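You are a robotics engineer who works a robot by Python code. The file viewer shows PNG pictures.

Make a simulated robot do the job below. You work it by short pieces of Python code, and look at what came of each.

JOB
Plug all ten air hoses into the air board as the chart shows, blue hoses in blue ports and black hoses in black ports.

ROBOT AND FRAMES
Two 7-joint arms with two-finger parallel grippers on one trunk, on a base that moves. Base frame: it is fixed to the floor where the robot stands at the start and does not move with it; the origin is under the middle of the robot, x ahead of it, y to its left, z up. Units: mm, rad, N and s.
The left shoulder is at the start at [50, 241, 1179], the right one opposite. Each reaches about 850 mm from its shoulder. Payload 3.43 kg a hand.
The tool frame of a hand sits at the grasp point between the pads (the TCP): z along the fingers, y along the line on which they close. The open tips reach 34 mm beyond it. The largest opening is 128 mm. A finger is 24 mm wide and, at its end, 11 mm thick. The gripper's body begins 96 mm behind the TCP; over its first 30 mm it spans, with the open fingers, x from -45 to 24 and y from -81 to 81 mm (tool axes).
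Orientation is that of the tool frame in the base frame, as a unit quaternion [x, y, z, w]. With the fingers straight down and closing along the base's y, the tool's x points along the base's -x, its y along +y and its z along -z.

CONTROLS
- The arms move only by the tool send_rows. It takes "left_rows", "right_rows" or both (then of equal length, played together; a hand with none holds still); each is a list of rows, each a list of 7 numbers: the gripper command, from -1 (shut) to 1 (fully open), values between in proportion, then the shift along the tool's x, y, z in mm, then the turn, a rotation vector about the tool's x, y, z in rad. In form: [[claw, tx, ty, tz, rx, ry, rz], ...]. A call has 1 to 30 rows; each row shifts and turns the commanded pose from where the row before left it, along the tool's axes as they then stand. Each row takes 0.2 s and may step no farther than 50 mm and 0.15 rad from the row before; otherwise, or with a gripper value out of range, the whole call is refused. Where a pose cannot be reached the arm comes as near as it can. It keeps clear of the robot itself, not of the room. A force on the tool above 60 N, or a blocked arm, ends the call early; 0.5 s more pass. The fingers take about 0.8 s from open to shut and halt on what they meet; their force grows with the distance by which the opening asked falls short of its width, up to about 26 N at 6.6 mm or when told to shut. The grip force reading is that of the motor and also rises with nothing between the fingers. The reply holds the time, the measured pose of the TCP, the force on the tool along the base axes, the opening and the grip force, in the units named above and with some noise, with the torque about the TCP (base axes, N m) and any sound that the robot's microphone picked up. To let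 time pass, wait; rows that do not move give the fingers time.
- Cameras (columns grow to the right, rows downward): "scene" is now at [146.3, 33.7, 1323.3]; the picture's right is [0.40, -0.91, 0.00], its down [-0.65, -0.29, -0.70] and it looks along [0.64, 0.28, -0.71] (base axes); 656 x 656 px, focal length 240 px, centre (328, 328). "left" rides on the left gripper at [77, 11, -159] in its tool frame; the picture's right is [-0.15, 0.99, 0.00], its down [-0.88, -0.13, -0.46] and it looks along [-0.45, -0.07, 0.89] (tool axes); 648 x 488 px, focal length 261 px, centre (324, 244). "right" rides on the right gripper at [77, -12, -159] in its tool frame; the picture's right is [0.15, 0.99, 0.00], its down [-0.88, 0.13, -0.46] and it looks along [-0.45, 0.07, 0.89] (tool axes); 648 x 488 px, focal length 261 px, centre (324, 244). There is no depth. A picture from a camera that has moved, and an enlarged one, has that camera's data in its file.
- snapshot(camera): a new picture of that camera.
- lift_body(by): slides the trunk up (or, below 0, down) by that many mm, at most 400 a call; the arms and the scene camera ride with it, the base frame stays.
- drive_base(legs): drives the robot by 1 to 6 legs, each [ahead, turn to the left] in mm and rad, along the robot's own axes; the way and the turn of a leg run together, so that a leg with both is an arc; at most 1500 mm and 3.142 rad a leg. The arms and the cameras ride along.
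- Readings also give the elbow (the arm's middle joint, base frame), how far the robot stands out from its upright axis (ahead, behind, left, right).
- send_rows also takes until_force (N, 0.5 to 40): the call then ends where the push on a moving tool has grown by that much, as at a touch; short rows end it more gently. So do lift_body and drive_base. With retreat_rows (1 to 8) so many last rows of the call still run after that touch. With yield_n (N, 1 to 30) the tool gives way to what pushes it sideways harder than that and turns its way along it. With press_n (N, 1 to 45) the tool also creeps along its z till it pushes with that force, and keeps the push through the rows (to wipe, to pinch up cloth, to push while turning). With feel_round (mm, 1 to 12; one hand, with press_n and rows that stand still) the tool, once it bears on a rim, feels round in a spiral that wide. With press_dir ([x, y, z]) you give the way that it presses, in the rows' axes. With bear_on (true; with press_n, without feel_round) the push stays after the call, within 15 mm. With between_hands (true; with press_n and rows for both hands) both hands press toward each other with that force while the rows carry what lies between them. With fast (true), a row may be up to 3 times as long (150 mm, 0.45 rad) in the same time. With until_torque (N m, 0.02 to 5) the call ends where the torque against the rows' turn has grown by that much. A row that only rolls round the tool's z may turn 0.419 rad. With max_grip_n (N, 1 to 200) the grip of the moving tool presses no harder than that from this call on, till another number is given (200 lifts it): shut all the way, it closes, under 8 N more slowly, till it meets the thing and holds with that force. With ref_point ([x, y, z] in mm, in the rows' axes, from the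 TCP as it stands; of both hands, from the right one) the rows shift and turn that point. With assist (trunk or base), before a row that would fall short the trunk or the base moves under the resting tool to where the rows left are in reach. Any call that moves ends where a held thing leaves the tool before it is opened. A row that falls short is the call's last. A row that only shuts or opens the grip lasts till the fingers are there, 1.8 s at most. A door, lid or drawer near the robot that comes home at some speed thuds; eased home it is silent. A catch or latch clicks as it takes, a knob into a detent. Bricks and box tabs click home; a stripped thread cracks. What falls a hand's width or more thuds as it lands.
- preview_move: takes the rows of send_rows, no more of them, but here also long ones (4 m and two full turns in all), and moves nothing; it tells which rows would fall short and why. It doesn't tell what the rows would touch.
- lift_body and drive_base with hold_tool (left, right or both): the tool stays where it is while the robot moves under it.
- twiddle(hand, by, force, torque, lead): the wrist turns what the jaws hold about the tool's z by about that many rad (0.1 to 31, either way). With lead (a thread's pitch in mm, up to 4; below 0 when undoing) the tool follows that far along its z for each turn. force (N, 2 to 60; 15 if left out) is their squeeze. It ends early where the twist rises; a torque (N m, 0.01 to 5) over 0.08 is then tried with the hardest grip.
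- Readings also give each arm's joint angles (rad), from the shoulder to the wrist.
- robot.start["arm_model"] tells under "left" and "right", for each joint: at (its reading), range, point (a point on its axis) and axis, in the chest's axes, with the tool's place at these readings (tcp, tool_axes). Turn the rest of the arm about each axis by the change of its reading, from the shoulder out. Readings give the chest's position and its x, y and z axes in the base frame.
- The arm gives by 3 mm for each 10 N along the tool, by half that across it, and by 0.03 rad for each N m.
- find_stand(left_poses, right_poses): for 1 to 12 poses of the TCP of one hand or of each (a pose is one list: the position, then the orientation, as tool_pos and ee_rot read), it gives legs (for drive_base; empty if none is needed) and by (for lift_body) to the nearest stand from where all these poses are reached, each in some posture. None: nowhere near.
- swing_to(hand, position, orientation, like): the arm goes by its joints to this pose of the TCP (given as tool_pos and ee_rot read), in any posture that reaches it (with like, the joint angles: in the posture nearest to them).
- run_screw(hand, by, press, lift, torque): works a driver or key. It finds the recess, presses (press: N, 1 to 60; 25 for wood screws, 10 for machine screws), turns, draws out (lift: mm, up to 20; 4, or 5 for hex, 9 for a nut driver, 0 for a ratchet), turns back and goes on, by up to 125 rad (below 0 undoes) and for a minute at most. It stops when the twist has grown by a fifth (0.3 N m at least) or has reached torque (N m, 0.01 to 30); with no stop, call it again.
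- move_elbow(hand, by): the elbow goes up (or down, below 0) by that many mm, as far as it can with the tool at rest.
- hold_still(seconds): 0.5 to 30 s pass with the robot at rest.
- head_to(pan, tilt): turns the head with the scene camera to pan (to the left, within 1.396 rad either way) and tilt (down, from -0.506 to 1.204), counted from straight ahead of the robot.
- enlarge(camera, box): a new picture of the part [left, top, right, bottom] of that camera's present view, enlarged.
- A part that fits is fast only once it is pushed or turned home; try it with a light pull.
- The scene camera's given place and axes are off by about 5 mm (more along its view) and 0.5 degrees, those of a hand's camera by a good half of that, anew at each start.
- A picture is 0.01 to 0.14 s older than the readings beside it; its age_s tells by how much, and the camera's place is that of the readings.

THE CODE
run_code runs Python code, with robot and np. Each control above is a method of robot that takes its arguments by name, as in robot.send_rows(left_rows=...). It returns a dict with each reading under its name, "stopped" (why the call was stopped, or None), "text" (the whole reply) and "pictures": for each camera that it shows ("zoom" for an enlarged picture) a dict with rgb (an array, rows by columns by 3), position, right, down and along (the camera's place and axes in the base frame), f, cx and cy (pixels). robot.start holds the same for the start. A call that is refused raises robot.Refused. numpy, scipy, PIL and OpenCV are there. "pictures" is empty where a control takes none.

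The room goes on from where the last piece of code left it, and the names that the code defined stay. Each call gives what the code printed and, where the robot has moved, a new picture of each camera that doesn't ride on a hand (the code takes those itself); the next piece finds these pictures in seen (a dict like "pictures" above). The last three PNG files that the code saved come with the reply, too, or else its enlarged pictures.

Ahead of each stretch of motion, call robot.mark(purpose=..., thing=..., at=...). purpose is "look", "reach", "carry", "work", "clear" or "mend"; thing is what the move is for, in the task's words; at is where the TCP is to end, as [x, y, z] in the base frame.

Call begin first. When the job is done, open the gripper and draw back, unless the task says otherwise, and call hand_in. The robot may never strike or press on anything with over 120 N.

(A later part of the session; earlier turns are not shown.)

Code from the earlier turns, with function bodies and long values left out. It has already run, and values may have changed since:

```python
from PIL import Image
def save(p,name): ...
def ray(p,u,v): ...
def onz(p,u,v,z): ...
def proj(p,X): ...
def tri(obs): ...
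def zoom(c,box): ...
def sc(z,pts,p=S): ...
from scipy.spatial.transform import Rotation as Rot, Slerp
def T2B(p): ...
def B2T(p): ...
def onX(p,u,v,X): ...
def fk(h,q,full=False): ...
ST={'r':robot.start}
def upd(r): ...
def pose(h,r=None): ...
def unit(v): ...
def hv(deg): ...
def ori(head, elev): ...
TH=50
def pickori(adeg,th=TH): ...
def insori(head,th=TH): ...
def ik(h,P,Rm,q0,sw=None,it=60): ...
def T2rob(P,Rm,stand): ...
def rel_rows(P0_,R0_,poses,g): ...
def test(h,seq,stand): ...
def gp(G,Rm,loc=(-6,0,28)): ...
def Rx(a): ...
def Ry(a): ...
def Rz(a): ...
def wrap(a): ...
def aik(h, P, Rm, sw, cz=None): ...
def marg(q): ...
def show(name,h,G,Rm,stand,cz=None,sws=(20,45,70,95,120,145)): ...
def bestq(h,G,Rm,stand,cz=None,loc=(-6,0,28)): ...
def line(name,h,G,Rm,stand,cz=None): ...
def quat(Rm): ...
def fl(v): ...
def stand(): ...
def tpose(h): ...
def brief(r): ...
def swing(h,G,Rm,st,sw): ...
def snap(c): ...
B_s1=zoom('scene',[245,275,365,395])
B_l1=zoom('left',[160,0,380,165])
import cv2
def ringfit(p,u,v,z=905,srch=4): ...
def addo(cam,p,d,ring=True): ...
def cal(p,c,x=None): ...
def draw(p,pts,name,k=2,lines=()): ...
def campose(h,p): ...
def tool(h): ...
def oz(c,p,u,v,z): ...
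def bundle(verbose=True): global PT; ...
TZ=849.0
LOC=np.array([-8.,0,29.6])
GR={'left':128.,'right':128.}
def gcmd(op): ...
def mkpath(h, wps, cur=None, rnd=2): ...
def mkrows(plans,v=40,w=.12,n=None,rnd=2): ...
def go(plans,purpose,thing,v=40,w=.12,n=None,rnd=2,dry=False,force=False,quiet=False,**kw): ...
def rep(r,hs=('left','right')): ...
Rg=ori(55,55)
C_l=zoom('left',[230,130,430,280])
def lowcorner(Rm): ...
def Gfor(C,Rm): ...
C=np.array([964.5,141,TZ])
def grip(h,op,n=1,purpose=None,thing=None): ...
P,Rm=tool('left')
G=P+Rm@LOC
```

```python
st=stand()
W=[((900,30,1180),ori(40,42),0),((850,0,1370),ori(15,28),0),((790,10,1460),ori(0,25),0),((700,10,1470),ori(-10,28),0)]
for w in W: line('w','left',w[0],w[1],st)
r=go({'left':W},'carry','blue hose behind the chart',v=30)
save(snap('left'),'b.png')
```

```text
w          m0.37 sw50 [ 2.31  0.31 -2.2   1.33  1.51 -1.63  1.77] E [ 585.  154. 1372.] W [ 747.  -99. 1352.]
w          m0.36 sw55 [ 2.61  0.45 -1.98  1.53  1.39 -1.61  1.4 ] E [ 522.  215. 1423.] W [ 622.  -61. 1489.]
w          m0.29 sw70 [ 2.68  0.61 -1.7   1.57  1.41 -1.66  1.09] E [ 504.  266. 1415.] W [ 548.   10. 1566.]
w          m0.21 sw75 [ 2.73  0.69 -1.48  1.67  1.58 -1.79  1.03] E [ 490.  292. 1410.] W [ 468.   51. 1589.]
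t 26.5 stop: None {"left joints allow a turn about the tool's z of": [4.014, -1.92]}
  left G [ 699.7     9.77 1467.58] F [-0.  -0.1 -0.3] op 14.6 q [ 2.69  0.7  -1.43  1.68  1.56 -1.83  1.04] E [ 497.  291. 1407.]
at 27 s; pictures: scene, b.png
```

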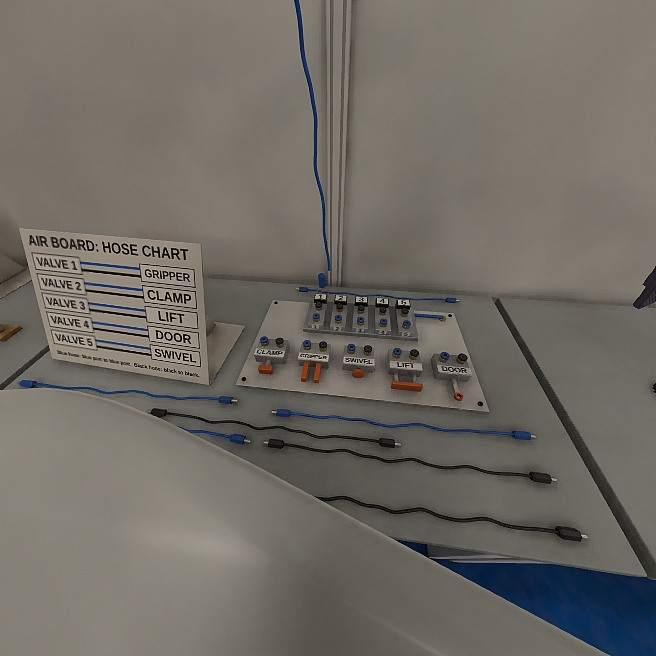

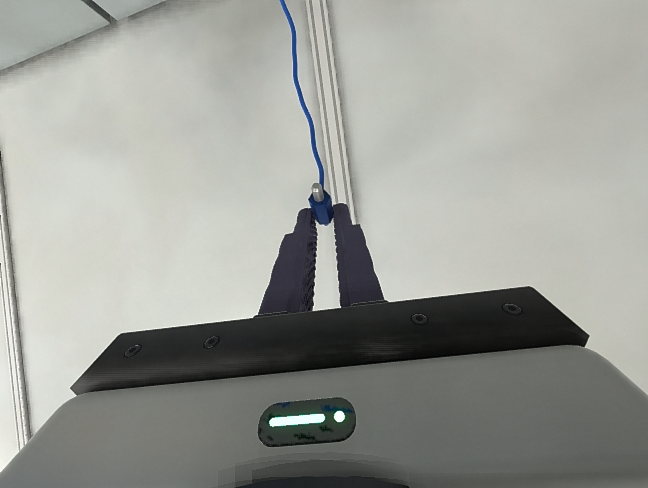

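```python
D_s=zoom('scene',[285,235,365,315]);save(D_s,'a.png');D_r=snap('right');save(D_r,'b.png')
D_sf=snap('scene');D_l=snap('left')
def bluepts(p,step=12):
    a=p['rgb'].astype(int);m=(a[...,2]>a[...,0]+45)&(a[...,2]>a[...,1]+20);return m
m=bluepts(D_l);ptsL=[(np.nonzero(m[v,250:360])[0].mean()+250.5,v+.5) for v in range(0,180,10) if m[v,250:360].any()]
m=bluepts(D_sf);ptsS=[(np.nonzero(m[v,270:360])[0].mean()+270.5,v+.5) for v in range(0,270,3) if m[v,270:360].any()]
cs,cl=cal(D_sf,'scene'),cal(D_l,'left')
for a in ptsL:
    b=min((tri([(cl,*a),(cs,*s)]) for s in ptsS),key=lambda t:t[1][0]);print(B2T(b[0]),b[1])
```

```text
[ 763.2    22.87 1226.84] [0.3, 0.3]
[ 761.94   22.02 1238.44] [0.1, 0.1]
[ 761.62   19.68 1249.07] [0.5, 0.5]
[ 760.58   16.83 1259.58] [0.6, 0.6]
[ 763.62   15.22 1266.28] [0.3, 0.3]
[ 763.84   12.75 1275.95] [0.3, 0.3]
[ 764.45   10.33 1285.26] [0.4, 0.4]
[ 763.38    9.81 1296.89] [0.0, 0.0]
[ 762.98    9.88 1307.94] [0.3, 0.3]
[ 762.59    9.68 1318.57] [0.2, 0.2]
[ 763.51   10.89 1328.75] [0.0, 0.0]
[ 762.22   12.71 1340.53] [0.1, 0.1]
[ 764.11   12.26 1349.77] [0.1, 0.1]
[ 763.     10.54 1360.35] [0.1, 0.1]
[ 760.61    9.24 1371.81] [0.3, 0.3]
[ 758.79    9.27 1382.77] [0.3, 0.3]
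[ 772.03    9.88 1386.61] [2.8, 2.8]
[ 783.43    9.65 1390.95] [6.7, 6.7]
at 30 s; pictures: a.png, b.png
```

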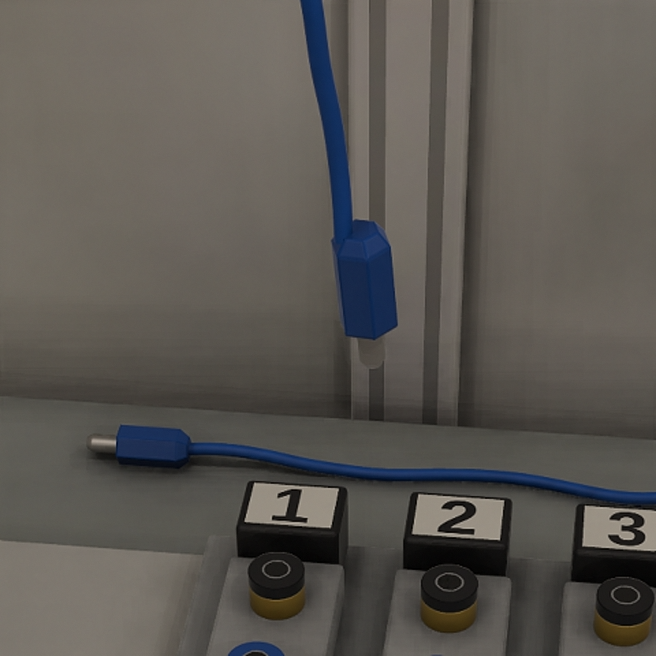

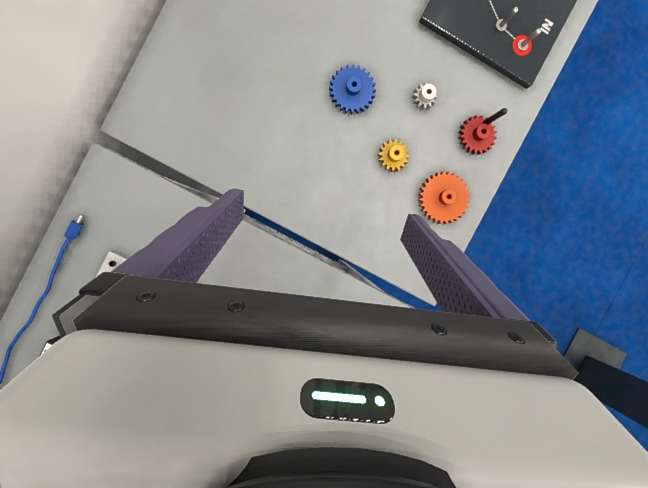

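```python
import time
ims=[]
for i in range(4):
    z=zoom('scene',[300,245,350,295]);ims.append(cv2.resize(z['rgb'],(328,328),interpolation=cv2.INTER_AREA));time.sleep(.4)
Image.fromarray(np.hstack(ims)).save('a.png')
```

```text
at 34 s; pictures: a.png
```

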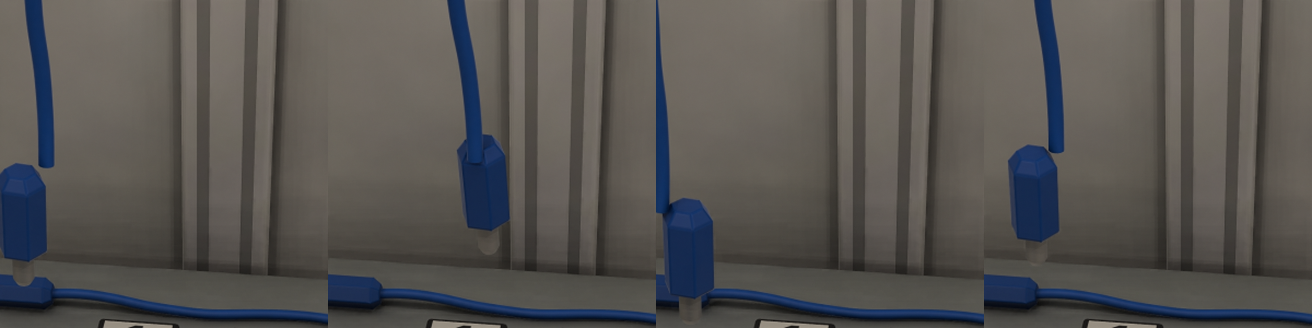

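```python
out=[]
for i in range(14):
    p=snap('scene');m=bluepts(p)[262:286,285:345]
    ys,xs=np.nonzero(m);out.append((round(xs.mean()+285,1),round(ys.max()+262,1),len(xs)))
print(out)
```

```text
[(np.float64(317.4), np.int64(280), 56), (np.float64(318.0), np.int64(283), 60), (np.float64(317.6), np.int64(285), 66), (np.float64(316.5), np.int64(285), 74), (np.float64(315.8), np.int64(285), 61), (np.float64(313.8), np.int64(285), 60), (np.float64(312.6), np.int64(285), 63), (np.float64(311.6), np.int64(285), 62), (np.float64(309.6), np.int64(285), 66), (np.float64(308.8), np.int64(285), 63), (np.float64(308.6), np.int64(285), 65), (np.float64(307.9), np.int64(285), 62), (np.float64(306.9), np.int64(285), 66), (np.float64(306.7), np.int64(284), 55)]
at 38 s; pictures: none, as the robot has not moved
```

```python
p=snap('scene');m=bluepts(p)[262:300,285:345];print(onX(cal(p,'scene'),313,291,763))
for st in ((149,-41,-17),(149,-41,-8),(149,-41,0),(130,-36,-8)):
    print(st)
    line('down','left',(625,-385,1345),ori(-55,30),st)
    line('down2','left',(640,-375,1345),ori(-70,20),st)
    line('mid','left',(550,-180,1120),ori(-75,42),st)
    line('end','left',(471,10,865),ori(-90,55),st)
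    line('pickL','left',(471,10,857),pickori(90),st)
    line('pickR','right',(660,-420,857),pickori(-65),st)
    line('V1b','right',(816,4,920),insori(50),st)
```

```text
[ 763.     -2.07 1019.4 ]
(149, -41, -17)
down       m0.42 sw65 [ 2.29  0.02 -1.55  1.22  1.59 -0.99  0.76] E [ 485.   92. 1384.] W [ 492. -195. 1472.]
down2      m0.63 sw75 [ 2.15  0.23 -1.54  1.39  1.62 -0.67  0.5 ] E [ 527.  148. 1348.] W [ 554. -140. 1430.]
mid        m0.28 sw50 [ 2.6   0.62 -2.27  2.23  1.91 -0.36  0.44] E [ 455.  292. 1397.] W [ 498.   13. 1292.]
end        m0.00 sw75 [ 1.9   1.38 -2.42  2.51  1.27 -0.61 -0.16] E [ 425.  442. 1188.] W [ 471.  166. 1078.]
pickL      m0.38 sw60 [ 1.77  0.04 -2.14  1.83  1.91 -1.63  0.36] E [ 559.   80. 1229.] W [ 471. -155. 1063.]
pickR      m0.53 sw70 [ 1.61  0.34 -2.01  1.48  1.01 -1.48 -1.03] E [ 386. -456. 1183.] W [ 590. -270. 1063.]
V1b        m0.26 sw95 [ 1.39 -0.14 -1.58  0.77  1.75 -0.62 -0.43] E [ 431. -312. 1123.] W [ 684. -154. 1085.]
(149, -41, -8)
down       m0.23 sw60 [ 2.32 -0.17 -1.56  1.04  1.74 -0.9   0.61] E [ 441.   88. 1385.] W [ 492. -195. 1472.]
down2      m0.42 sw70 [ 2.17  0.02 -1.57  1.2   1.86 -0.59  0.29] E [ 484.  142. 1354.] W [ 554. -140. 1430.]
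mid        m0.42 sw50 [ 2.46  0.47 -2.12  2.1   2.06 -0.36  0.24] E [ 435.  290. 1393.] W [ 498.   13. 1292.]
end        m0.12 sw70 [ 1.86  1.07 -2.33  2.39  1.39 -0.52 -0.18] E [ 425.  432. 1211.] W [ 471.  166. 1078.]
pickL      m0.28 sw60 [ 1.75 -0.12 -2.11  1.68  1.89 -1.68  0.24] E [ 524.   94. 1222.] W [ 471. -155. 1063.]
pickR      m0.48 sw70 [ 1.64  0.57 -2.04  1.66  0.99 -1.52 -0.93] E [ 411. -476. 1189.] W [ 590. -270. 1063.]
V1b        m0.55 sw95 [ 1.37  0.15 -1.56  1.08  1.5  -0.6  -0.12] E [ 462. -354. 1119.] W [ 684. -154. 1085.]
(149, -41, 0)
down       m0.06 sw55 [ 2.36 -0.35 -1.58  0.85  1.94 -0.85  0.44] E [ 400.   76. 1381.] W [ 492. -195. 1472.]
down2      m0.24 sw65 [ 2.2  -0.16 -1.59  1.02  2.14 -0.56  0.03] E [ 444.  130. 1356.] W [ 554. -140. 1430.]
mid        m0.54 sw55 [ 2.3   0.37 -1.96  1.97  2.08 -0.43  0.14] E [ 425.  294. 1371.] W [ 498.   13. 1292.]
end        m0.24 sw65 [ 1.87  0.83 -2.31  2.28  1.58 -0.45 -0.3 ] E [ 414.  419. 1231.] W [ 471.  166. 1078.]
pickL      m0.17 sw70 [ 1.62 -0.21 -1.99  1.56  1.74 -1.84  0.16] E [ 499.  118. 1186.] W [ 471. -155. 1063.]
pickR      m0.45 sw70 [ 1.68  0.79 -2.09  1.81  0.97 -1.56 -0.86] E [ 430. -489. 1194.] W [ 590. -270. 1063.]
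V1b        m0.78 sw95 [ 1.35  0.38 -1.53  1.3   1.32 -0.61  0.08] E [ 487. -379. 1117.] W [ 684. -154. 1085.]
(130, -36, -8)
down       m0.19 sw60 [ 2.31 -0.21 -1.59  0.93  1.8  -0.89  0.52] E [ 421.   82. 1379.] W [ 492. -195. 1472.]
down2      m0.39 sw70 [ 2.16 -0.01 -1.59  1.1   1.95 -0.59  0.17] E [ 465.  136. 1350.] W [ 554. -140. 1430.]
mid        m0.49 sw55 [ 2.36  0.49 -2.06  2.03  2.02 -0.43  0.22] E [ 434.  296. 1373.] W [ 498.   13. 1292.]
end        m0.19 sw70 [ 1.84  1.04 -2.29  2.33  1.48 -0.53 -0.25] E [ 415.  430. 1211.] W [ 471.  166. 1078.]
pickL      m0.28 sw60 [ 1.74 -0.12 -2.11  1.62  1.87 -1.7   0.18] E [ 506.  100. 1219.] W [ 471. -155. 1063.]
pickR      m0.51 sw70 [ 1.63  0.55 -2.03  1.57  1.   -1.5  -0.98] E [ 397. -465. 1186.] W [ 590. -270. 1063.]
V1b        m0.50 sw95 [ 1.38  0.1  -1.55  0.95  1.62 -0.61 -0.27] E [ 446. -335. 1121.] W [ 684. -154. 1085.]
at 39 s; pictures: none, as the robot has not moved
```

```python
RAMP=[2.5]
import inspect
def mkrows(plans,v=40,w=.12,n=None,rnd=2):
    ps={h:mkpath(h,wps,rnd=rnd) for h,wps in plans.items()};cum={}
    for h,(c,o,mix) in ps.items():
        d=[max((np.linalg.norm(b[0]-a[0])+30*Rot.from_matrix(a[1].T@b[1]).magnitude())/v,Rot.from_matrix(a[1].T@b[1]).magnitude()/w,1e-3) for a,b in zip(o,o[1:])];cum[h]=np.r_[0,np.cumsum(d)]
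    k=RAMP[0];Lm=max(c[-1] for c in cum.values());N=n or 1
    def prof(N): return np.minimum(1,np.minimum((np.arange(N)+1)/k,(N-np.arange(N))/(k+.5)))
    while not n and prof(N).sum()<Lm:N+=1
    sp=prof(N);s=np.cumsum(sp)/sp.sum()
    out={};ends={}
    for h,(c,o,mix) in ps.items():
        seq=[];gs=[]
        for si in s*cum[h][-1]:
            i=min(np.searchsorted(cum[h],si,side='right')-1,len(o)-2);G,Rm,op=mix(o[i],o[i+1],(si-cum[h][i])/(cum[h][i+1]-cum[h][i]))
            seq.append((G-Rm@LOC,Rm));gs.append(gcmd(op))
        out[h+'_rows']=rel_rows(*c,seq,gs);ends[h]=(seq[-1][0],o[-1][2])
    return out,ends
robot.mark(purpose='carry',thing='blue hose from behind the chart',at=[520,290,1480])
r=upd(robot.drive_base(legs=[[-75,np.radians(9)]]));print(stand());rep(r)
RAMP[0]=6
r=go({'left':[((660,-200,1450),ori(-45,24),0),((642,-378,1400),ori(-70,22),0),((642,-378,1300),ori(-70,22),0)],
      'right':[((560,-570,1080),pickori(-70,62),60),((520,-580,1050),pickori(-70,60),40)]},'carry','blue hose from behind the chart',v=32)
RAMP[0]=2.5
save(snap('right'),'a.png')
```

```text
(np.float64(152.91977429629205), np.float64(-52.170898297528915), np.float64(-8.391041514011489))
t 40.4 stop: None {}
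  left G [ 615.5    98.58 1467.77] F [ 0.6 -0.4 -0.1] op 14.5 q [ 2.69  0.7  -1.43  1.68  1.56 -1.83  1.04] E [ 371.  342. 1407.]
  right G [ 643.27 -474.8  1076.16] F [ 0.3 -0.1  0. ] op 128.0 q [ 2.15  0.79 -1.95  1.59  1.53 -1.65 -1.52] E [ 333. -533. 1298.]
t 46.3 stop: None {"left joints allow a turn about the tool's z of": [3.316, -2.618], "right joints allow a turn about the tool's z of": [4.363, -1.571]}
  left G [ 640.89 -378.18 1299.02] F [ 0.1 -0.2 -0.5] op 14.6 q [ 1.95  0.08 -1.36  1.35  1.51 -0.75  0.41] E [ 523.  140. 1295.]
  right G [ 519.78 -578.06 1050.35] F [-0.3 -0.2 -1. ] op 39.8 q [ 2.29  1.27 -2.04  1.99  1.33 -1.78 -1.47] E [ 210. -600. 1238.]
at 46 s; pictures: scene, a.png
```

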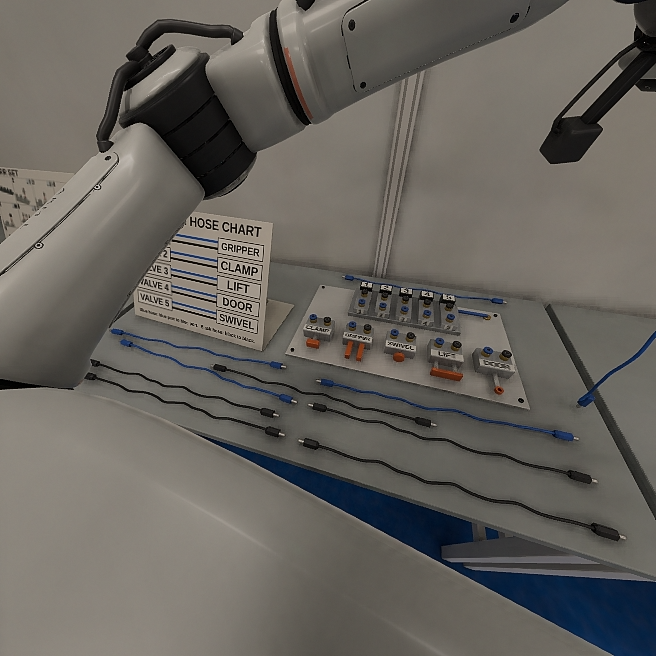

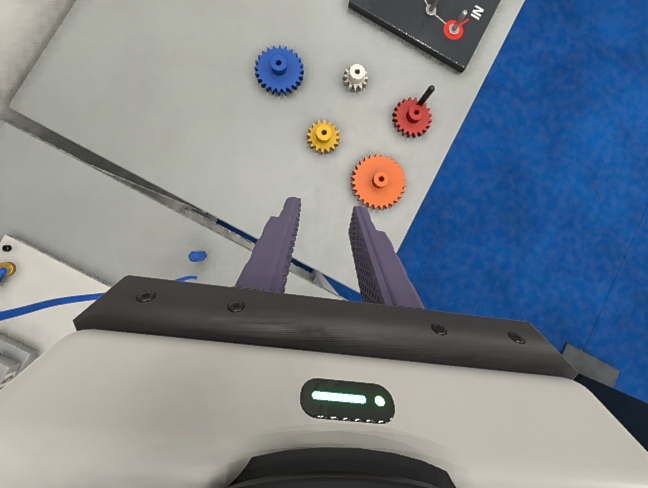

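```python
def blob(p,box):
    m=bluepts(p).astype(np.uint8);l,t,r_,b=box;m=m[t:b,l:r_];d=cv2.distanceTransform(m,cv2.DIST_L2,3);d=cv2.GaussianBlur(d,(0,0),1.5);v,u=np.unravel_index(d.argmax(),d.shape);return u+l+.5,v+t+.5
for i in range(5):
    a=snap('scene');b=snap('right');ua=blob(a,(545,350,656,425));ub=blob(b,(130,200,235,275));print(ua,ub,B2T(tri([(cal(a,'scene'),*ua),(cal(b,'right'),*ub)])[0]))
save(a,'a.png');save(b,'b.png')
```

```text
(np.float64(545.5), np.float64(395.5)) (np.float64(234.5), np.float64(229.5)) [ 698.78 -513.32  753.68]
(np.float64(545.5), np.float64(394.5)) (np.float64(234.5), np.float64(229.5)) [ 698.98 -512.74  756.16]
(np.float64(551.5), np.float64(389.5)) (np.float64(234.5), np.float64(229.5)) [ 694.23 -511.7   782.53]
(np.float64(560.5), np.float64(385.5)) (np.float64(171.5), np.float64(274.5)) [ 676.11 -441.63  876.87]
(np.float64(568.5), np.float64(382.5)) (np.float64(167.5), np.float64(262.5)) [ 685.38 -455.74  882.21]
at 50 s; pictures: a.png, b.png
```

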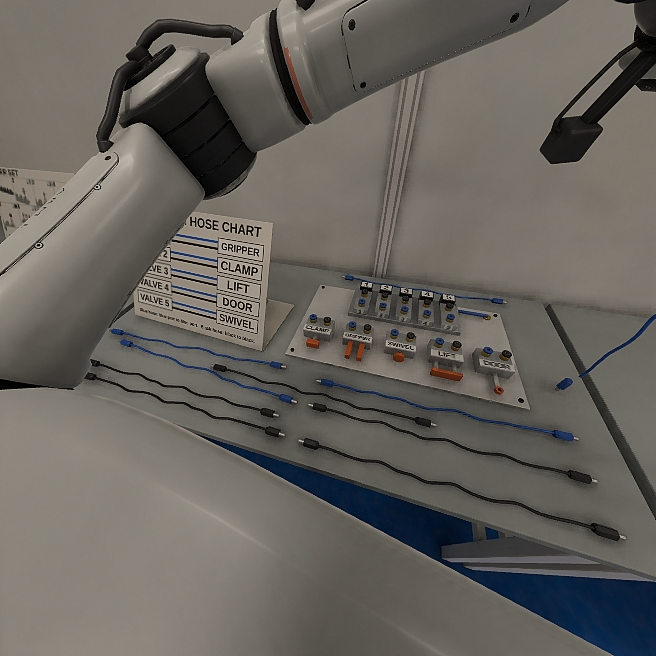

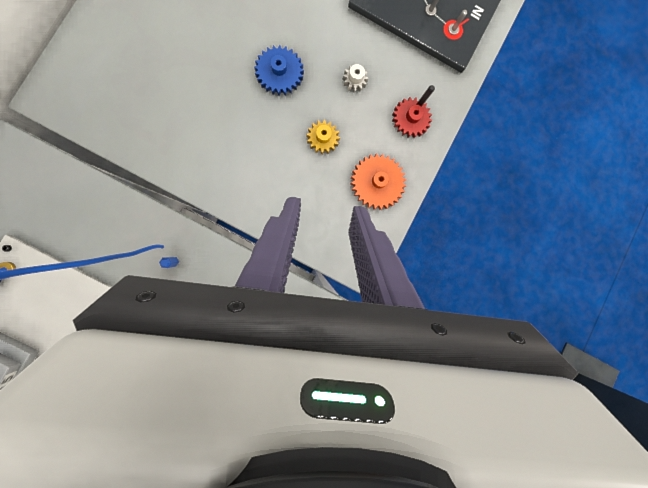

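```python
Rl=ori(-90,55)
r=go({'left':[((638,-372,1265),ori(-70,24),0),((560,-215,1080),ori(-78,42),0),((482,-65,930),Rl,0),(Gfor((471,-35,885),Rl),Rl,0)]},'carry','blue hose from behind the chart',v=30)
save(snap('left'),'a.png');save(snap('right'),'b.png')
```

```text
t 57.2 stop: None {"left joints allow a turn about the tool's z of": [3.316, -2.967]}
  left G [469.85 -49.11 901.28] F [-0.8  0.1 -0.1] op 14.6 q [ 1.5   1.03 -1.8   2.42  1.33 -0.8  -0.01] E [ 450.  405. 1168.]
at 57 s; pictures: scene, a.png, b.png
```

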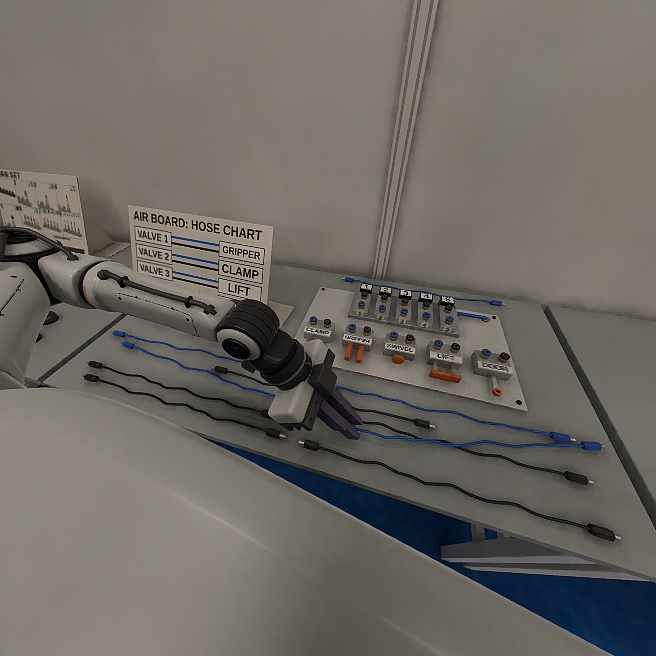

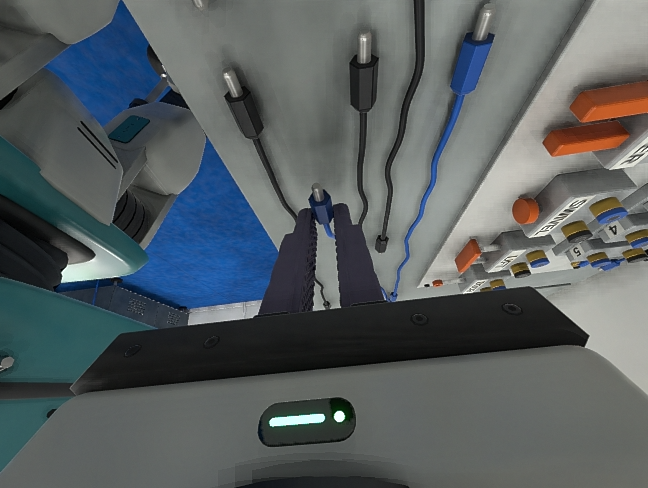

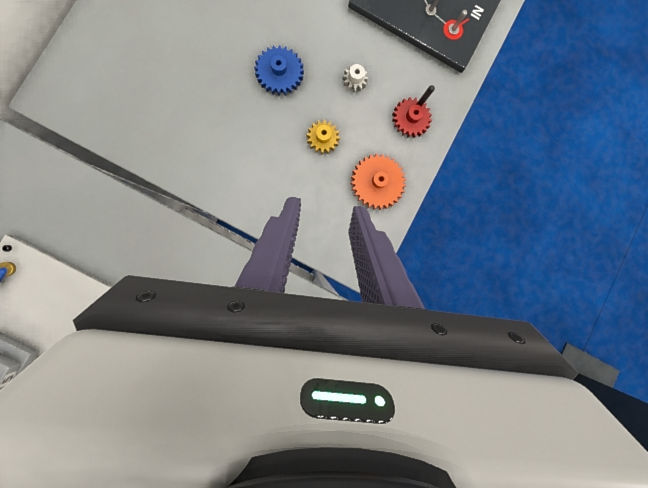

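```python
E_s=zoom('scene',[520,400,630,510]);save(E_s,'a.png');E_s2=zoom('scene',[320,380,480,500]);save(E_s2,'b.png')
```

```text
at 57 s; pictures: a.png, b.png
```

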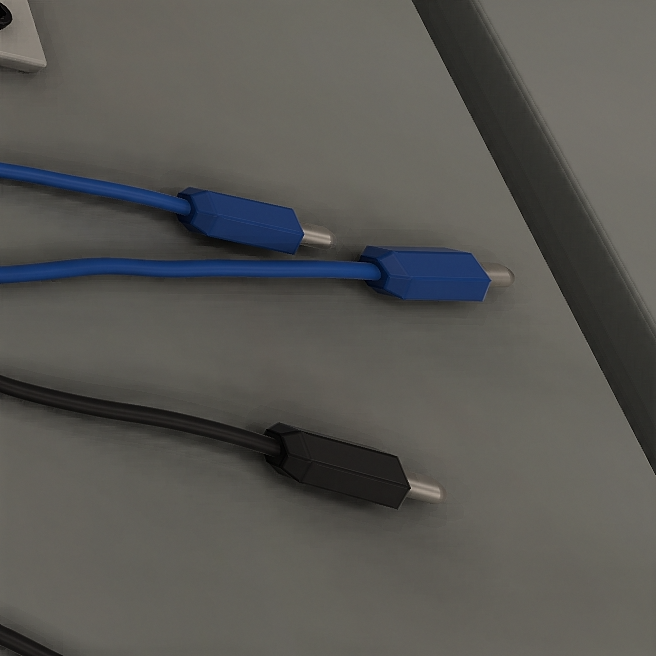

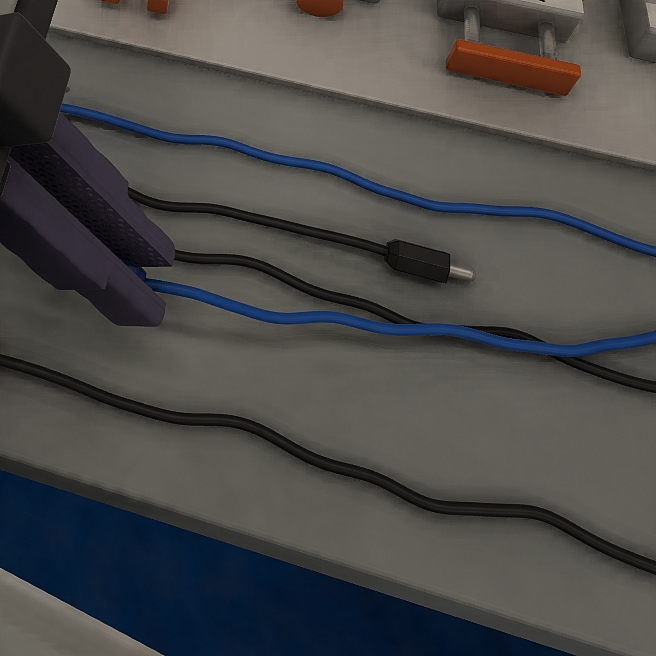

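```python
ZA=856.0
print([oz('scene',E_s,u,v,ZA) for u,v in ((514,274),(376,272),(333,240),(183,207),(446,494),(274,446))])
print('hose',[oz('scene',E_s,u,v,853) for u,v in ((0,274),(0,172),(0,386))])
```

```text
[array([ 577.7 , -499.61,  856.  ]), array([ 567.19, -458.66,  856.  ]), array([ 574.73, -449.87,  856.  ]), array([ 573.9 , -407.92,  856.  ]), array([ 503.62, -451.16,  856.  ]), array([ 504.51, -409.17,  856.  ])]
hose [array([ 537.47, -347.72,  853.  ]), array([ 572.7 , -356.34,  853.  ]), array([ 502.4 , -339.14,  853.  ])]
at 57 s; pictures: none, as the robot has not moved
```

```python
ZC=851.0
def plugof(c,p,tip,end,z=ZA):
    t=oz(c,p,*tip,z);e=oz(c,p,*end,z);a=np.degrees(np.arctan2(*(t-e)[[1,0]]));print('plug',t,'dir %.1f len %.1f'%(a,np.linalg.norm(t-e)));return (t+e)/2,a
def pickG(pl,dz=0,a=None,th=TH,back=0):
    m,ad=pl;Rm=pickori(ad if a is None else a,th);C=m-hv(ad)*11.0;C[2]=ZC+dz
    return Gfor(C,Rm)-hv(ad)*back,Rm
pR=plugof('scene',E_s,(514,274),(376,272))
G,Rp=pickG(pR,25,back=8)
r=go({'left':[(Gfor((471,-35,851.3),Rl),Rl,0)],'right':[(pickG(pR,110,back=20)[0],Rp,30),(G,Rp,28)]},'carry','blue hose from behind the chart',v=25)
grip('left',30,purpose='clear',thing='blue hose from behind the chart')
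E_r=zoom('right',[230,120,430,270]);E_l=zoom('left',[230,130,430,280]);save(E_r,'a.png');save(E_l,'b.png')
```

```text
plug [ 577.7  -499.61  856.  ] dir -75.6 len 42.3
t 59.9 stop: None {"left joints allow a turn about the tool's z of": [3.491, -3.142], "right joints allow a turn about the tool's z of": [3.84, -2.443]}
  left G [472.32 -48.46 864.03] F [-1.2 -0.4  5.7] op 14.5 q [ 1.41  1.02 -1.85  2.37  1.23 -0.73 -0.04] E [ 448.  406. 1148.]
  right G [ 565.49 -462.16  878.39] F [-0.1  0.  -0.1] op 28.0 q [ 1.8   0.72 -2.17  1.97  1.09 -1.63 -0.67] E [ 381. -524. 1226.]
left opening 29.8 grip 0.0 F [-0.4 -0.4 -0.2] None
at 61 s; pictures: scene, a.png, b.png
```

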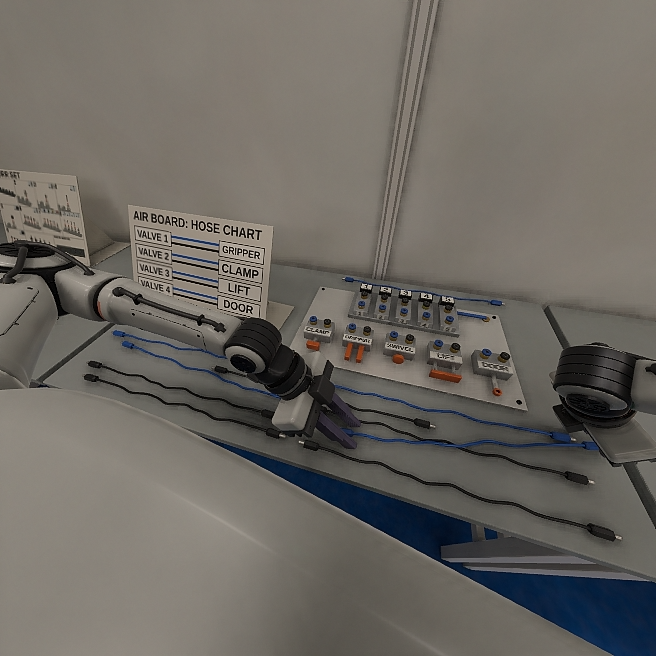

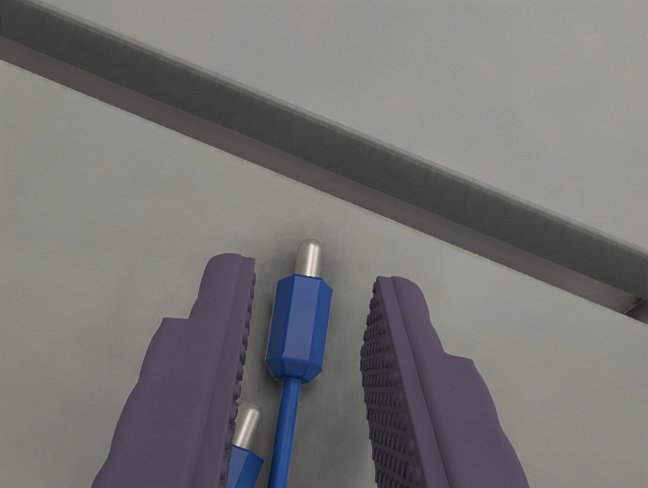

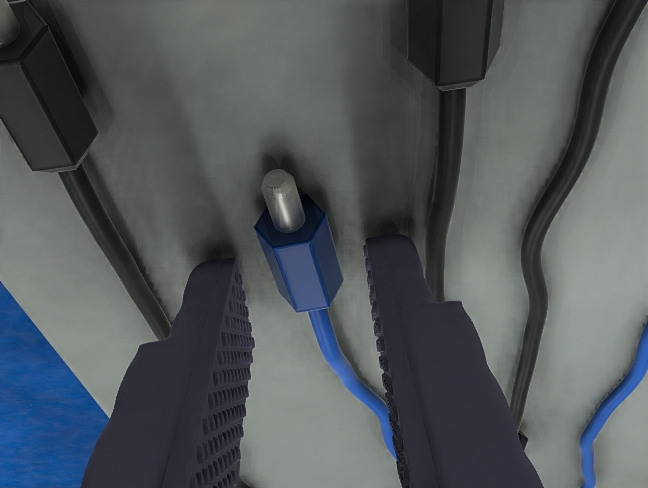

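```python
P,Rm=tool('left');print('left corner',P+Rm@lowcorner(Rm))
ZA=855.4;ZC=849.7
pR=plugof('right',E_r,(311,239),(291,381),ZA);pL=plugof('left',E_l,(276,177),(313,299),ZA)
def plugof(c,p,tip,end,z=None):
    z=z or ZA
    t=oz(c,p,*tip,z);e=oz(c,p,*end,z);a=np.degrees(np.arctan2(*(t-e)[[1,0]]));print('plug',t,'dir %.1f len %.1f'%(a,np.linalg.norm(t-e)));return (t+e)/2,a
G,Rp=pickG(pR)
r=go({'right':[(G,Rp,28)],'left':[((471,-45,890),ori(-90,62),30),((471,-35,900),ori(-90,90),30)]},'reach','blue hose',v=12,w=.1)
grip('right',0)
P,Rm=tool('right');print('corner',P+Rm@lowcorner(Rm))
E_r=zoom('right',[260,140,400,245]);save(E_r,'a.png')
E_s=zoom('scene',[300,380,400,480]);save(E_s,'b.png')
```

```text
left corner [472.35 -34.9  849.2 ]
plug [ 576.06 -500.18  855.4 ] dir -76.7 len 41.8
plug [472.09  -1.54 855.4 ] dir 92.4 len 46.5
t 63.4 stop: None {"left joints allow a turn about the tool's z of": [3.142, -2.618], "right joints allow a turn about the tool's z of": [4.014, -2.443]}
  right G [ 568.82 -471.62  856.38] F [0.9 0.1 0.1] op 28.0 q [ 1.74  0.71 -2.19  1.91  1.06 -1.59 -0.65] E [ 382. -523. 1217.]
  left G [472.68 -34.3  901.93] F [-0.4  0.  -0.4] op 29.8 q [ 1.7   0.48 -1.78  2.21  1.57 -1.39  0.29] E [ 536.  262. 1221.]
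right opening 14.6 grip 26.1 F [ 0.1 -0.2  0.3] None
corner [ 568.89 -471.8   850.69]
at 64 s; pictures: scene, a.png, b.png
```

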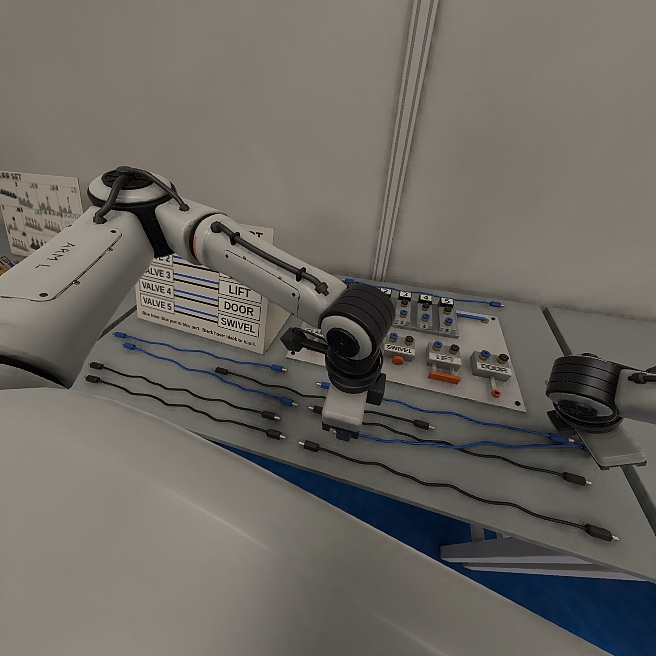

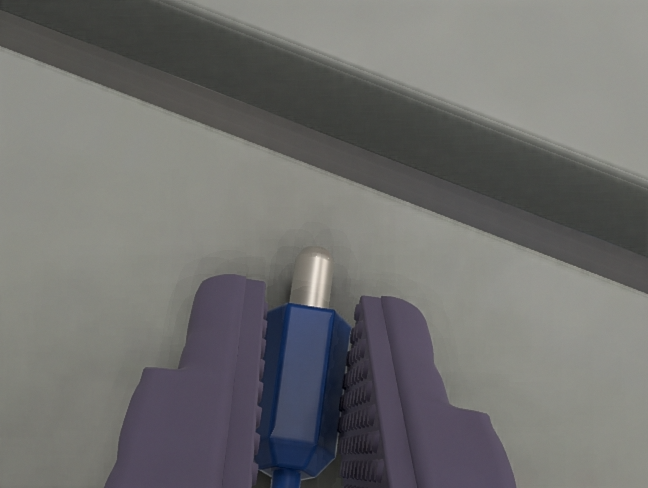

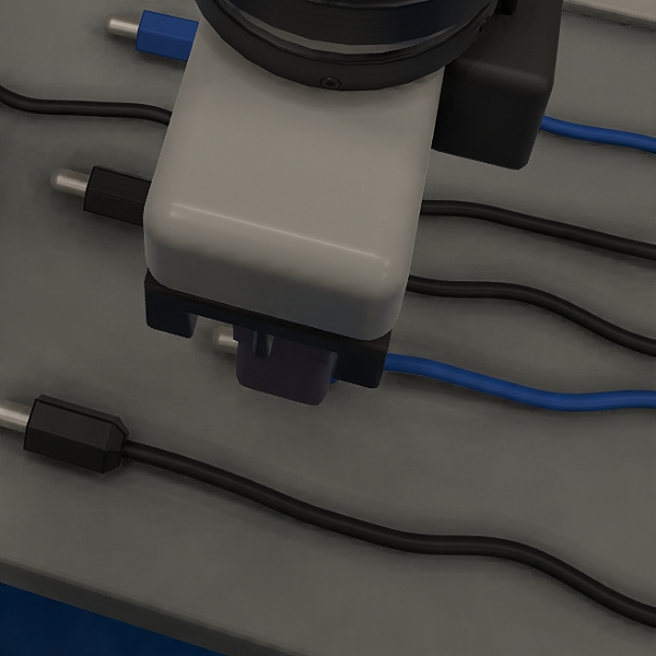

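```python
def inhand(h,p,tip,end,z=None):
    P,Rm=campose(h,p);c=cal(p,h);t=Rm.T@(onz(c,*tip,z or ZA)-P);e=Rm.T@(onz(c,*end,z or ZA)-P);print('tip in tool',t,'axis',unit(t-e),np.linalg.norm(t-e));return t
TIP={}
TIP['right']=inhand('right',E_r,(314,245),(288,474))
for h in ('left','right'): print(h,'reading-cam',B2T(pose(h)[0])-tool(h)[0],Rot.from_matrix(tool(h)[1].T@tpose(h)[1]).as_rotvec()*1e3)
pL=(np.array([472.9,-23.5,ZA]),92.4)
G,Rp=pickG(pL,22,back=6)
r=go({'right':[((567,-462,885),pickori(-77,62),0),((565,-435,905),pickori(-80,92),0)],'left':[(G,Rp,28)]},'reach','blue hose',v=20,w=.1)
for h in ('left','right'): print(h,'reading-cam',B2T(pose(h)[0])-tool(h)[0],Rot.from_matrix(tool(h)[1].T@tpose(h)[1]).as_rotvec()*1e3)
print(G)
E_l=zoom('left',[230,120,430,270]);save(E_l,'a.png')
```

```text
tip in tool [14.5  -0.36 49.63] axis [ 0.77 -0.    0.64] 41.98396261588947
left reading-cam [ 0.29  1.26 -2.27] [1.52 0.1  3.24]
right reading-cam [1.23 0.82 1.37] [ 1.22  0.36 -1.69]
t 66.6 stop: None {"left joints allow a turn about the tool's z of": [3.316, -2.094], "right joints allow a turn about the tool's z of": [4.189, -1.745]}
  right G [ 567.38 -433.66  906.74] F [ 0.3  0.5 -0.5] op 14.6 q [ 1.84  1.02 -1.95  1.71  1.73 -1.4  -1.25] E [ 303. -580. 1218.]
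  left G [473.28 -40.99 874.38] F [-0.6  0.6  0.2] op 28.8 q [ 1.71 -0.17 -2.    1.56  1.91 -1.8   0.25] E [ 525.   63. 1212.]
left reading-cam [ 0.53 -0.14 -0.23] [ 0.79 -1.6   1.43]
right reading-cam [-1.43  0.73  1.36] [ 3.45 -0.72 -4.36]
[473.61 -40.56 877.38]
at 67 s; pictures: scene, a.png
```

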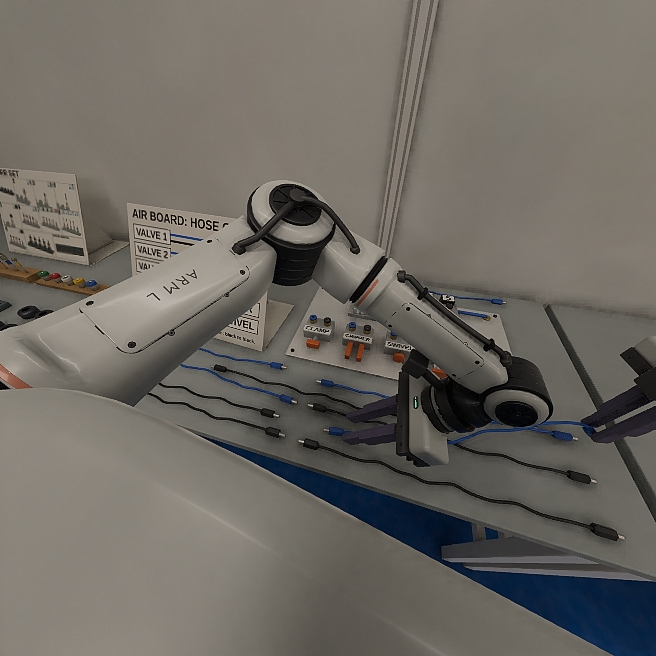

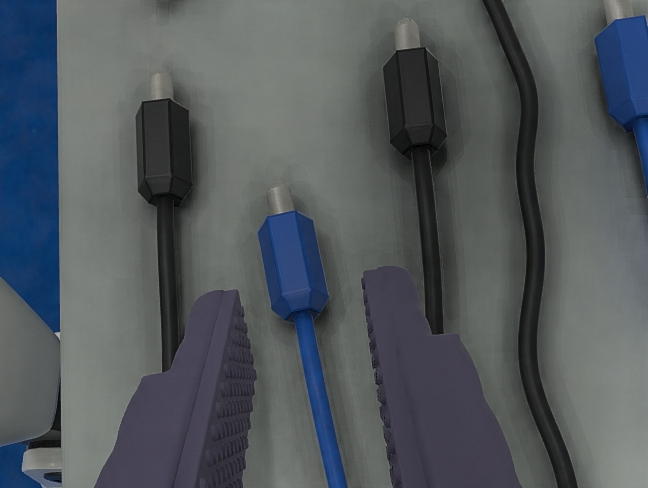

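```python
for i in range(3): print([tool(h)[0] for h in ('left','right')])
print([tpose(h)[0] for h in ('left','right')],ST['r']['chest position'],ST['r']['robot x, y, heading'])
r=upd(robot.hold_still(seconds=0.5))
print([tool(h)[0] for h in ('left','right')]);print([tpose(h)[0] for h in ('left','right')],r['chest position'],r['robot x, y, heading'])
p=zoom('left',[230,120,430,270])
print([oz('left',E_l,u,v,ZA) for u,v in ((159,71),(406,18))],PT['k1L'],PT['k2L'])
pL=plugof('left',E_l,(278,184),(304,316))
```

```text
[array([473.78, -53.81, 902.23]), array([ 569.  , -442.55,  936.04])]
[array([473.78, -53.81, 902.23]), array([ 569.  , -442.55,  936.04])]
[array([473.78, -53.81, 902.23]), array([ 569.  , -442.55,  936.04])]
[array([474.3 , -53.95, 902.  ]), array([ 567.58, -441.82,  937.4 ])] [162.6, -5.5, 1178.5] [161.2, -4.9, 0.154]
[array([473.87, -53.99, 902.06]), array([ 567.96, -441.1 ,  936.1 ])]
[array([474.47, -54.1 , 901.8 ]), array([ 568.67, -442.37,  936.4 ])] [162.8, -5.8, 1178.5] [161.3, -4.9, 0.154]
[array([435.28,  57.75, 855.4 ]), array([508.49,  63.79, 855.4 ])] [434.97  56.31 855.31] [508.04  61.88 855.31]
plug [467.49  17.02 855.4 ] dir 95.8 len 39.7
at 67 s; pictures: scene, 186_zoom.png
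```

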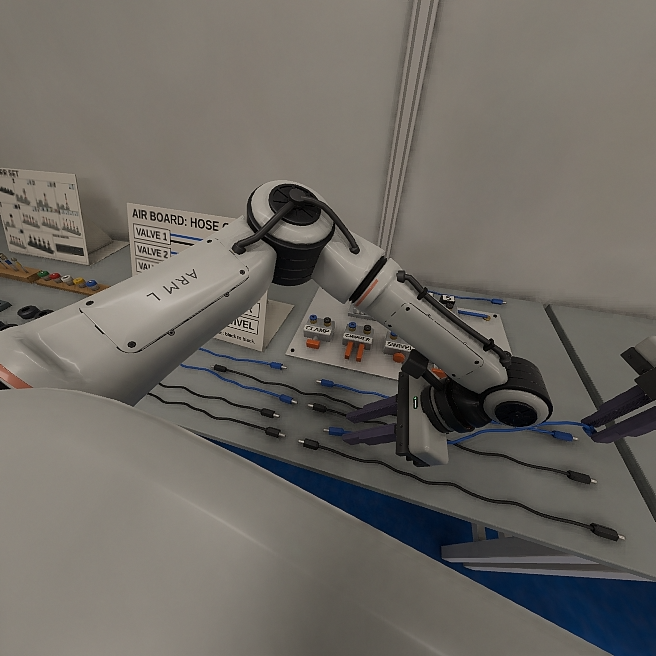

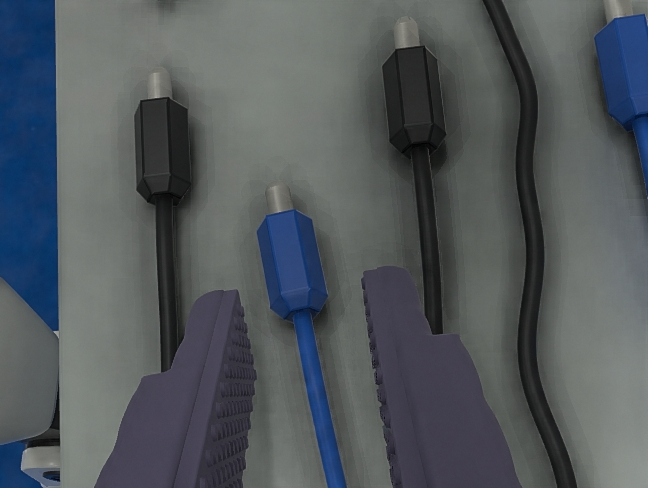

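```python
CMD={'left':None,'right':None}
def estcmd(h,al):
    P,Rm=tool(h)
    if CMD[h] is None: return P,Rm
    Pc,Rc=CMD[h]
    if np.linalg.norm(P-Pc)>6: return P,Rm
    return Pc+al*(P-Pc),Rc@Rot.from_rotvec(al*Rot.from_matrix(Rc.T@Rm).as_rotvec()).as_matrix()
_mkpath=mkpath
AL=[.35]
def mkpath(h,wps,cur=None,rnd=2): return _mkpath(h,wps,estcmd(h,AL[0]),rnd)
_go=go
def go(plans,purpose,thing,al=.35,**kw):
    AL[0]=al
    tg={}
    for h,wps in plans.items():
        Rr=[w[1] for w in wps if w[1] is not None];Rr=Rr[-1] if Rr else estcmd(h,al)[1];tg[h]=(np.array(wps[-1][0],float)-Rr@LOC,Rr)
    r=_go(plans,purpose,thing,**kw)
    if r is not None:
        for h in plans:
            CMD[h]=None if r['stopped'] or 'press_n' in kw else tg[h]
            if CMD[h] is not None and not kw.get('quiet'): print('  err',h,tool(h)[0]-tg[h][0],(Rot.from_matrix(tool(h)[1]@tg[h][1].T).as_rotvec()*1e3).round(0))
    return r
CMD['left']=(G-Rp@LOC+np.array([0,0,-1.5]),Rp)
G,Rp=pickG(pL)
r=go({'left':[(G+[0,-4,10],Rp,28),(G,Rp,28)]},'reach','blue hose',v=12)
grip('left',0)
P,Rm=tool('left');print('corner',P+Rm@lowcorner(Rm))
E_l=zoom('left',[250,140,390,245]);save(E_l,'a.png')
```

```text
t 68.3 stop: None {"left joints allow a turn about the tool's z of": [3.316, -2.793]}
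  left G [470.7  -14.23 856.81] F [ 0.4 -0.7  2.4] op 28.8 q [ 1.68 -0.09 -2.04  1.62  1.89 -1.75  0.31] E [ 534.   90. 1202.]
  err left [ 0.19 -0.5   1.43] [-0.  2.  3.]
left opening 14.7 grip 26.0 F [ 0.4 -0.7  3.9] None
corner [472.67 -12.27 851.3 ]
at 69 s; pictures: scene, a.png
```

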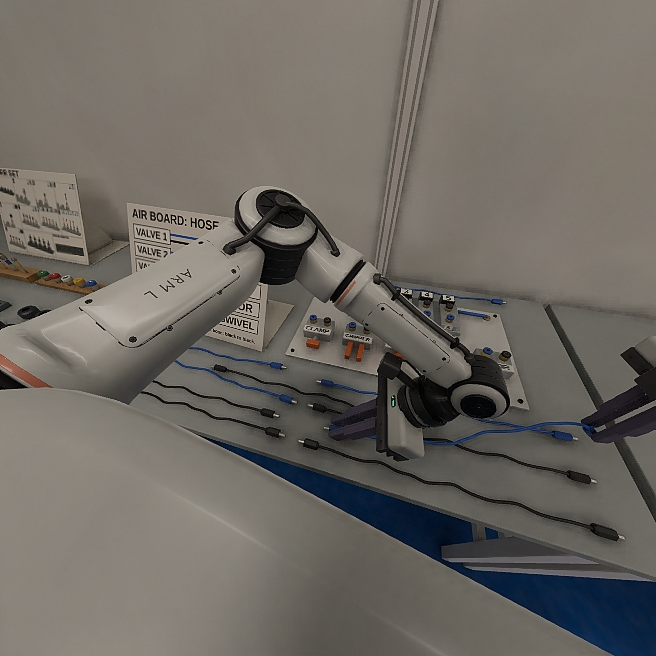

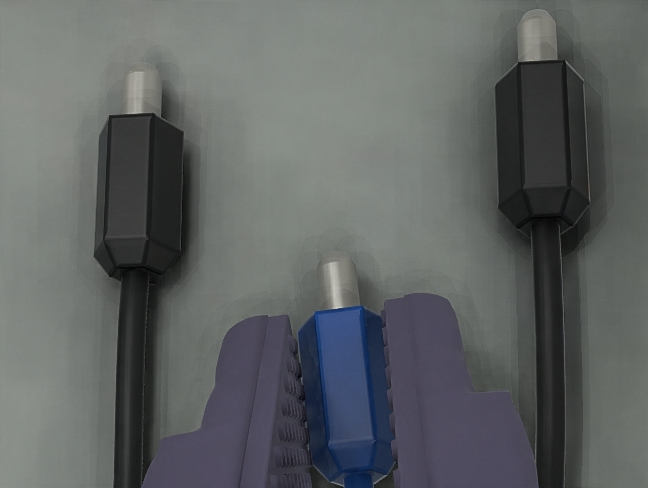

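```python
print([oz('left',E_l,u,v,ZA) for u,v in ((142,62),(537,9))],'before [435.28 57.75] [508.49 63.79]')
TIP['left']=inhand('left',E_l,(335,255),(358,480))
print(tool('left')[0],tpose('left')[0],CMD['left'][0])
print(tool('right')[0],tpose('right')[0])
```

```text
[array([434.45,  60.21, 855.4 ]), array([507.95,  65.58, 855.4 ])] before [435.28 57.75] [508.49 63.79]
tip in tool [15.44  1.01 51.42] axis [0.76 0.02 0.64] 41.14187209949126
[473.99 -25.23 884.78] [474.63 -24.65 884.2 ] [471.92 -26.55 883.2 ]
[ 567.86 -441.18  936.09] [ 568.64 -442.46  936.4 ]
at 69 s; pictures: none, as the robot has not moved
```

```python
TIP['left']=np.array([14.6,0.3,50.0])
PORT={k:v.copy() for k,v in PT.items() if k[0] in 'VCGSLD'}
def tipG(h,X,Rm): return np.array(X,float)-Rm@(TIP[h]-LOC)
RR=insori(60);RL=insori(10)
r=go({'left':[((475,-20,920),ori(-85,122),0),((560,10,1040),ori(-60,80),0),((700,90,1090),ori(-15,48),0),((790,130,1080),RL,0)],
      'right':[((580,-400,960),ori(98,78),0),((680,-250,1060),ori(85,52),0),((780,-70,1090),ori(68,42),0),((820,0,1070),RR,0)]},'carry','blue hose, valve 1 to gripper',v=35,w=.11)
save(snap('left'),'a.png');save(snap('right'),'b.png')
```

```text
t 74.3 stop: None {"left joints allow a turn about the tool's z of": [4.712, -1.571], "right joints allow a turn about the tool's z of": [3.84, -2.443]}
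  left G [ 790.33  128.08 1079.67] F [-0.4  0.1 -1.4] op 14.7 q [ 1.92  0.88 -1.79  2.    0.92 -1.41  1.5 ] E [ 471.  372. 1253.]
  right G [ 817.37    1.45 1069.29] F [-0.9 -1.1 -0.5] op 14.6 q [ 1.74  0.1  -1.72  0.94  2.18 -0.77 -0.55] E [ 473. -354. 1235.]
  err left [ 0.33 -1.88 -0.24] [-6.  3. -4.]
  err right [-2.52  1.49 -0.73] [-1. -2.  5.]
at 74 s; pictures: scene, a.png, b.png
```

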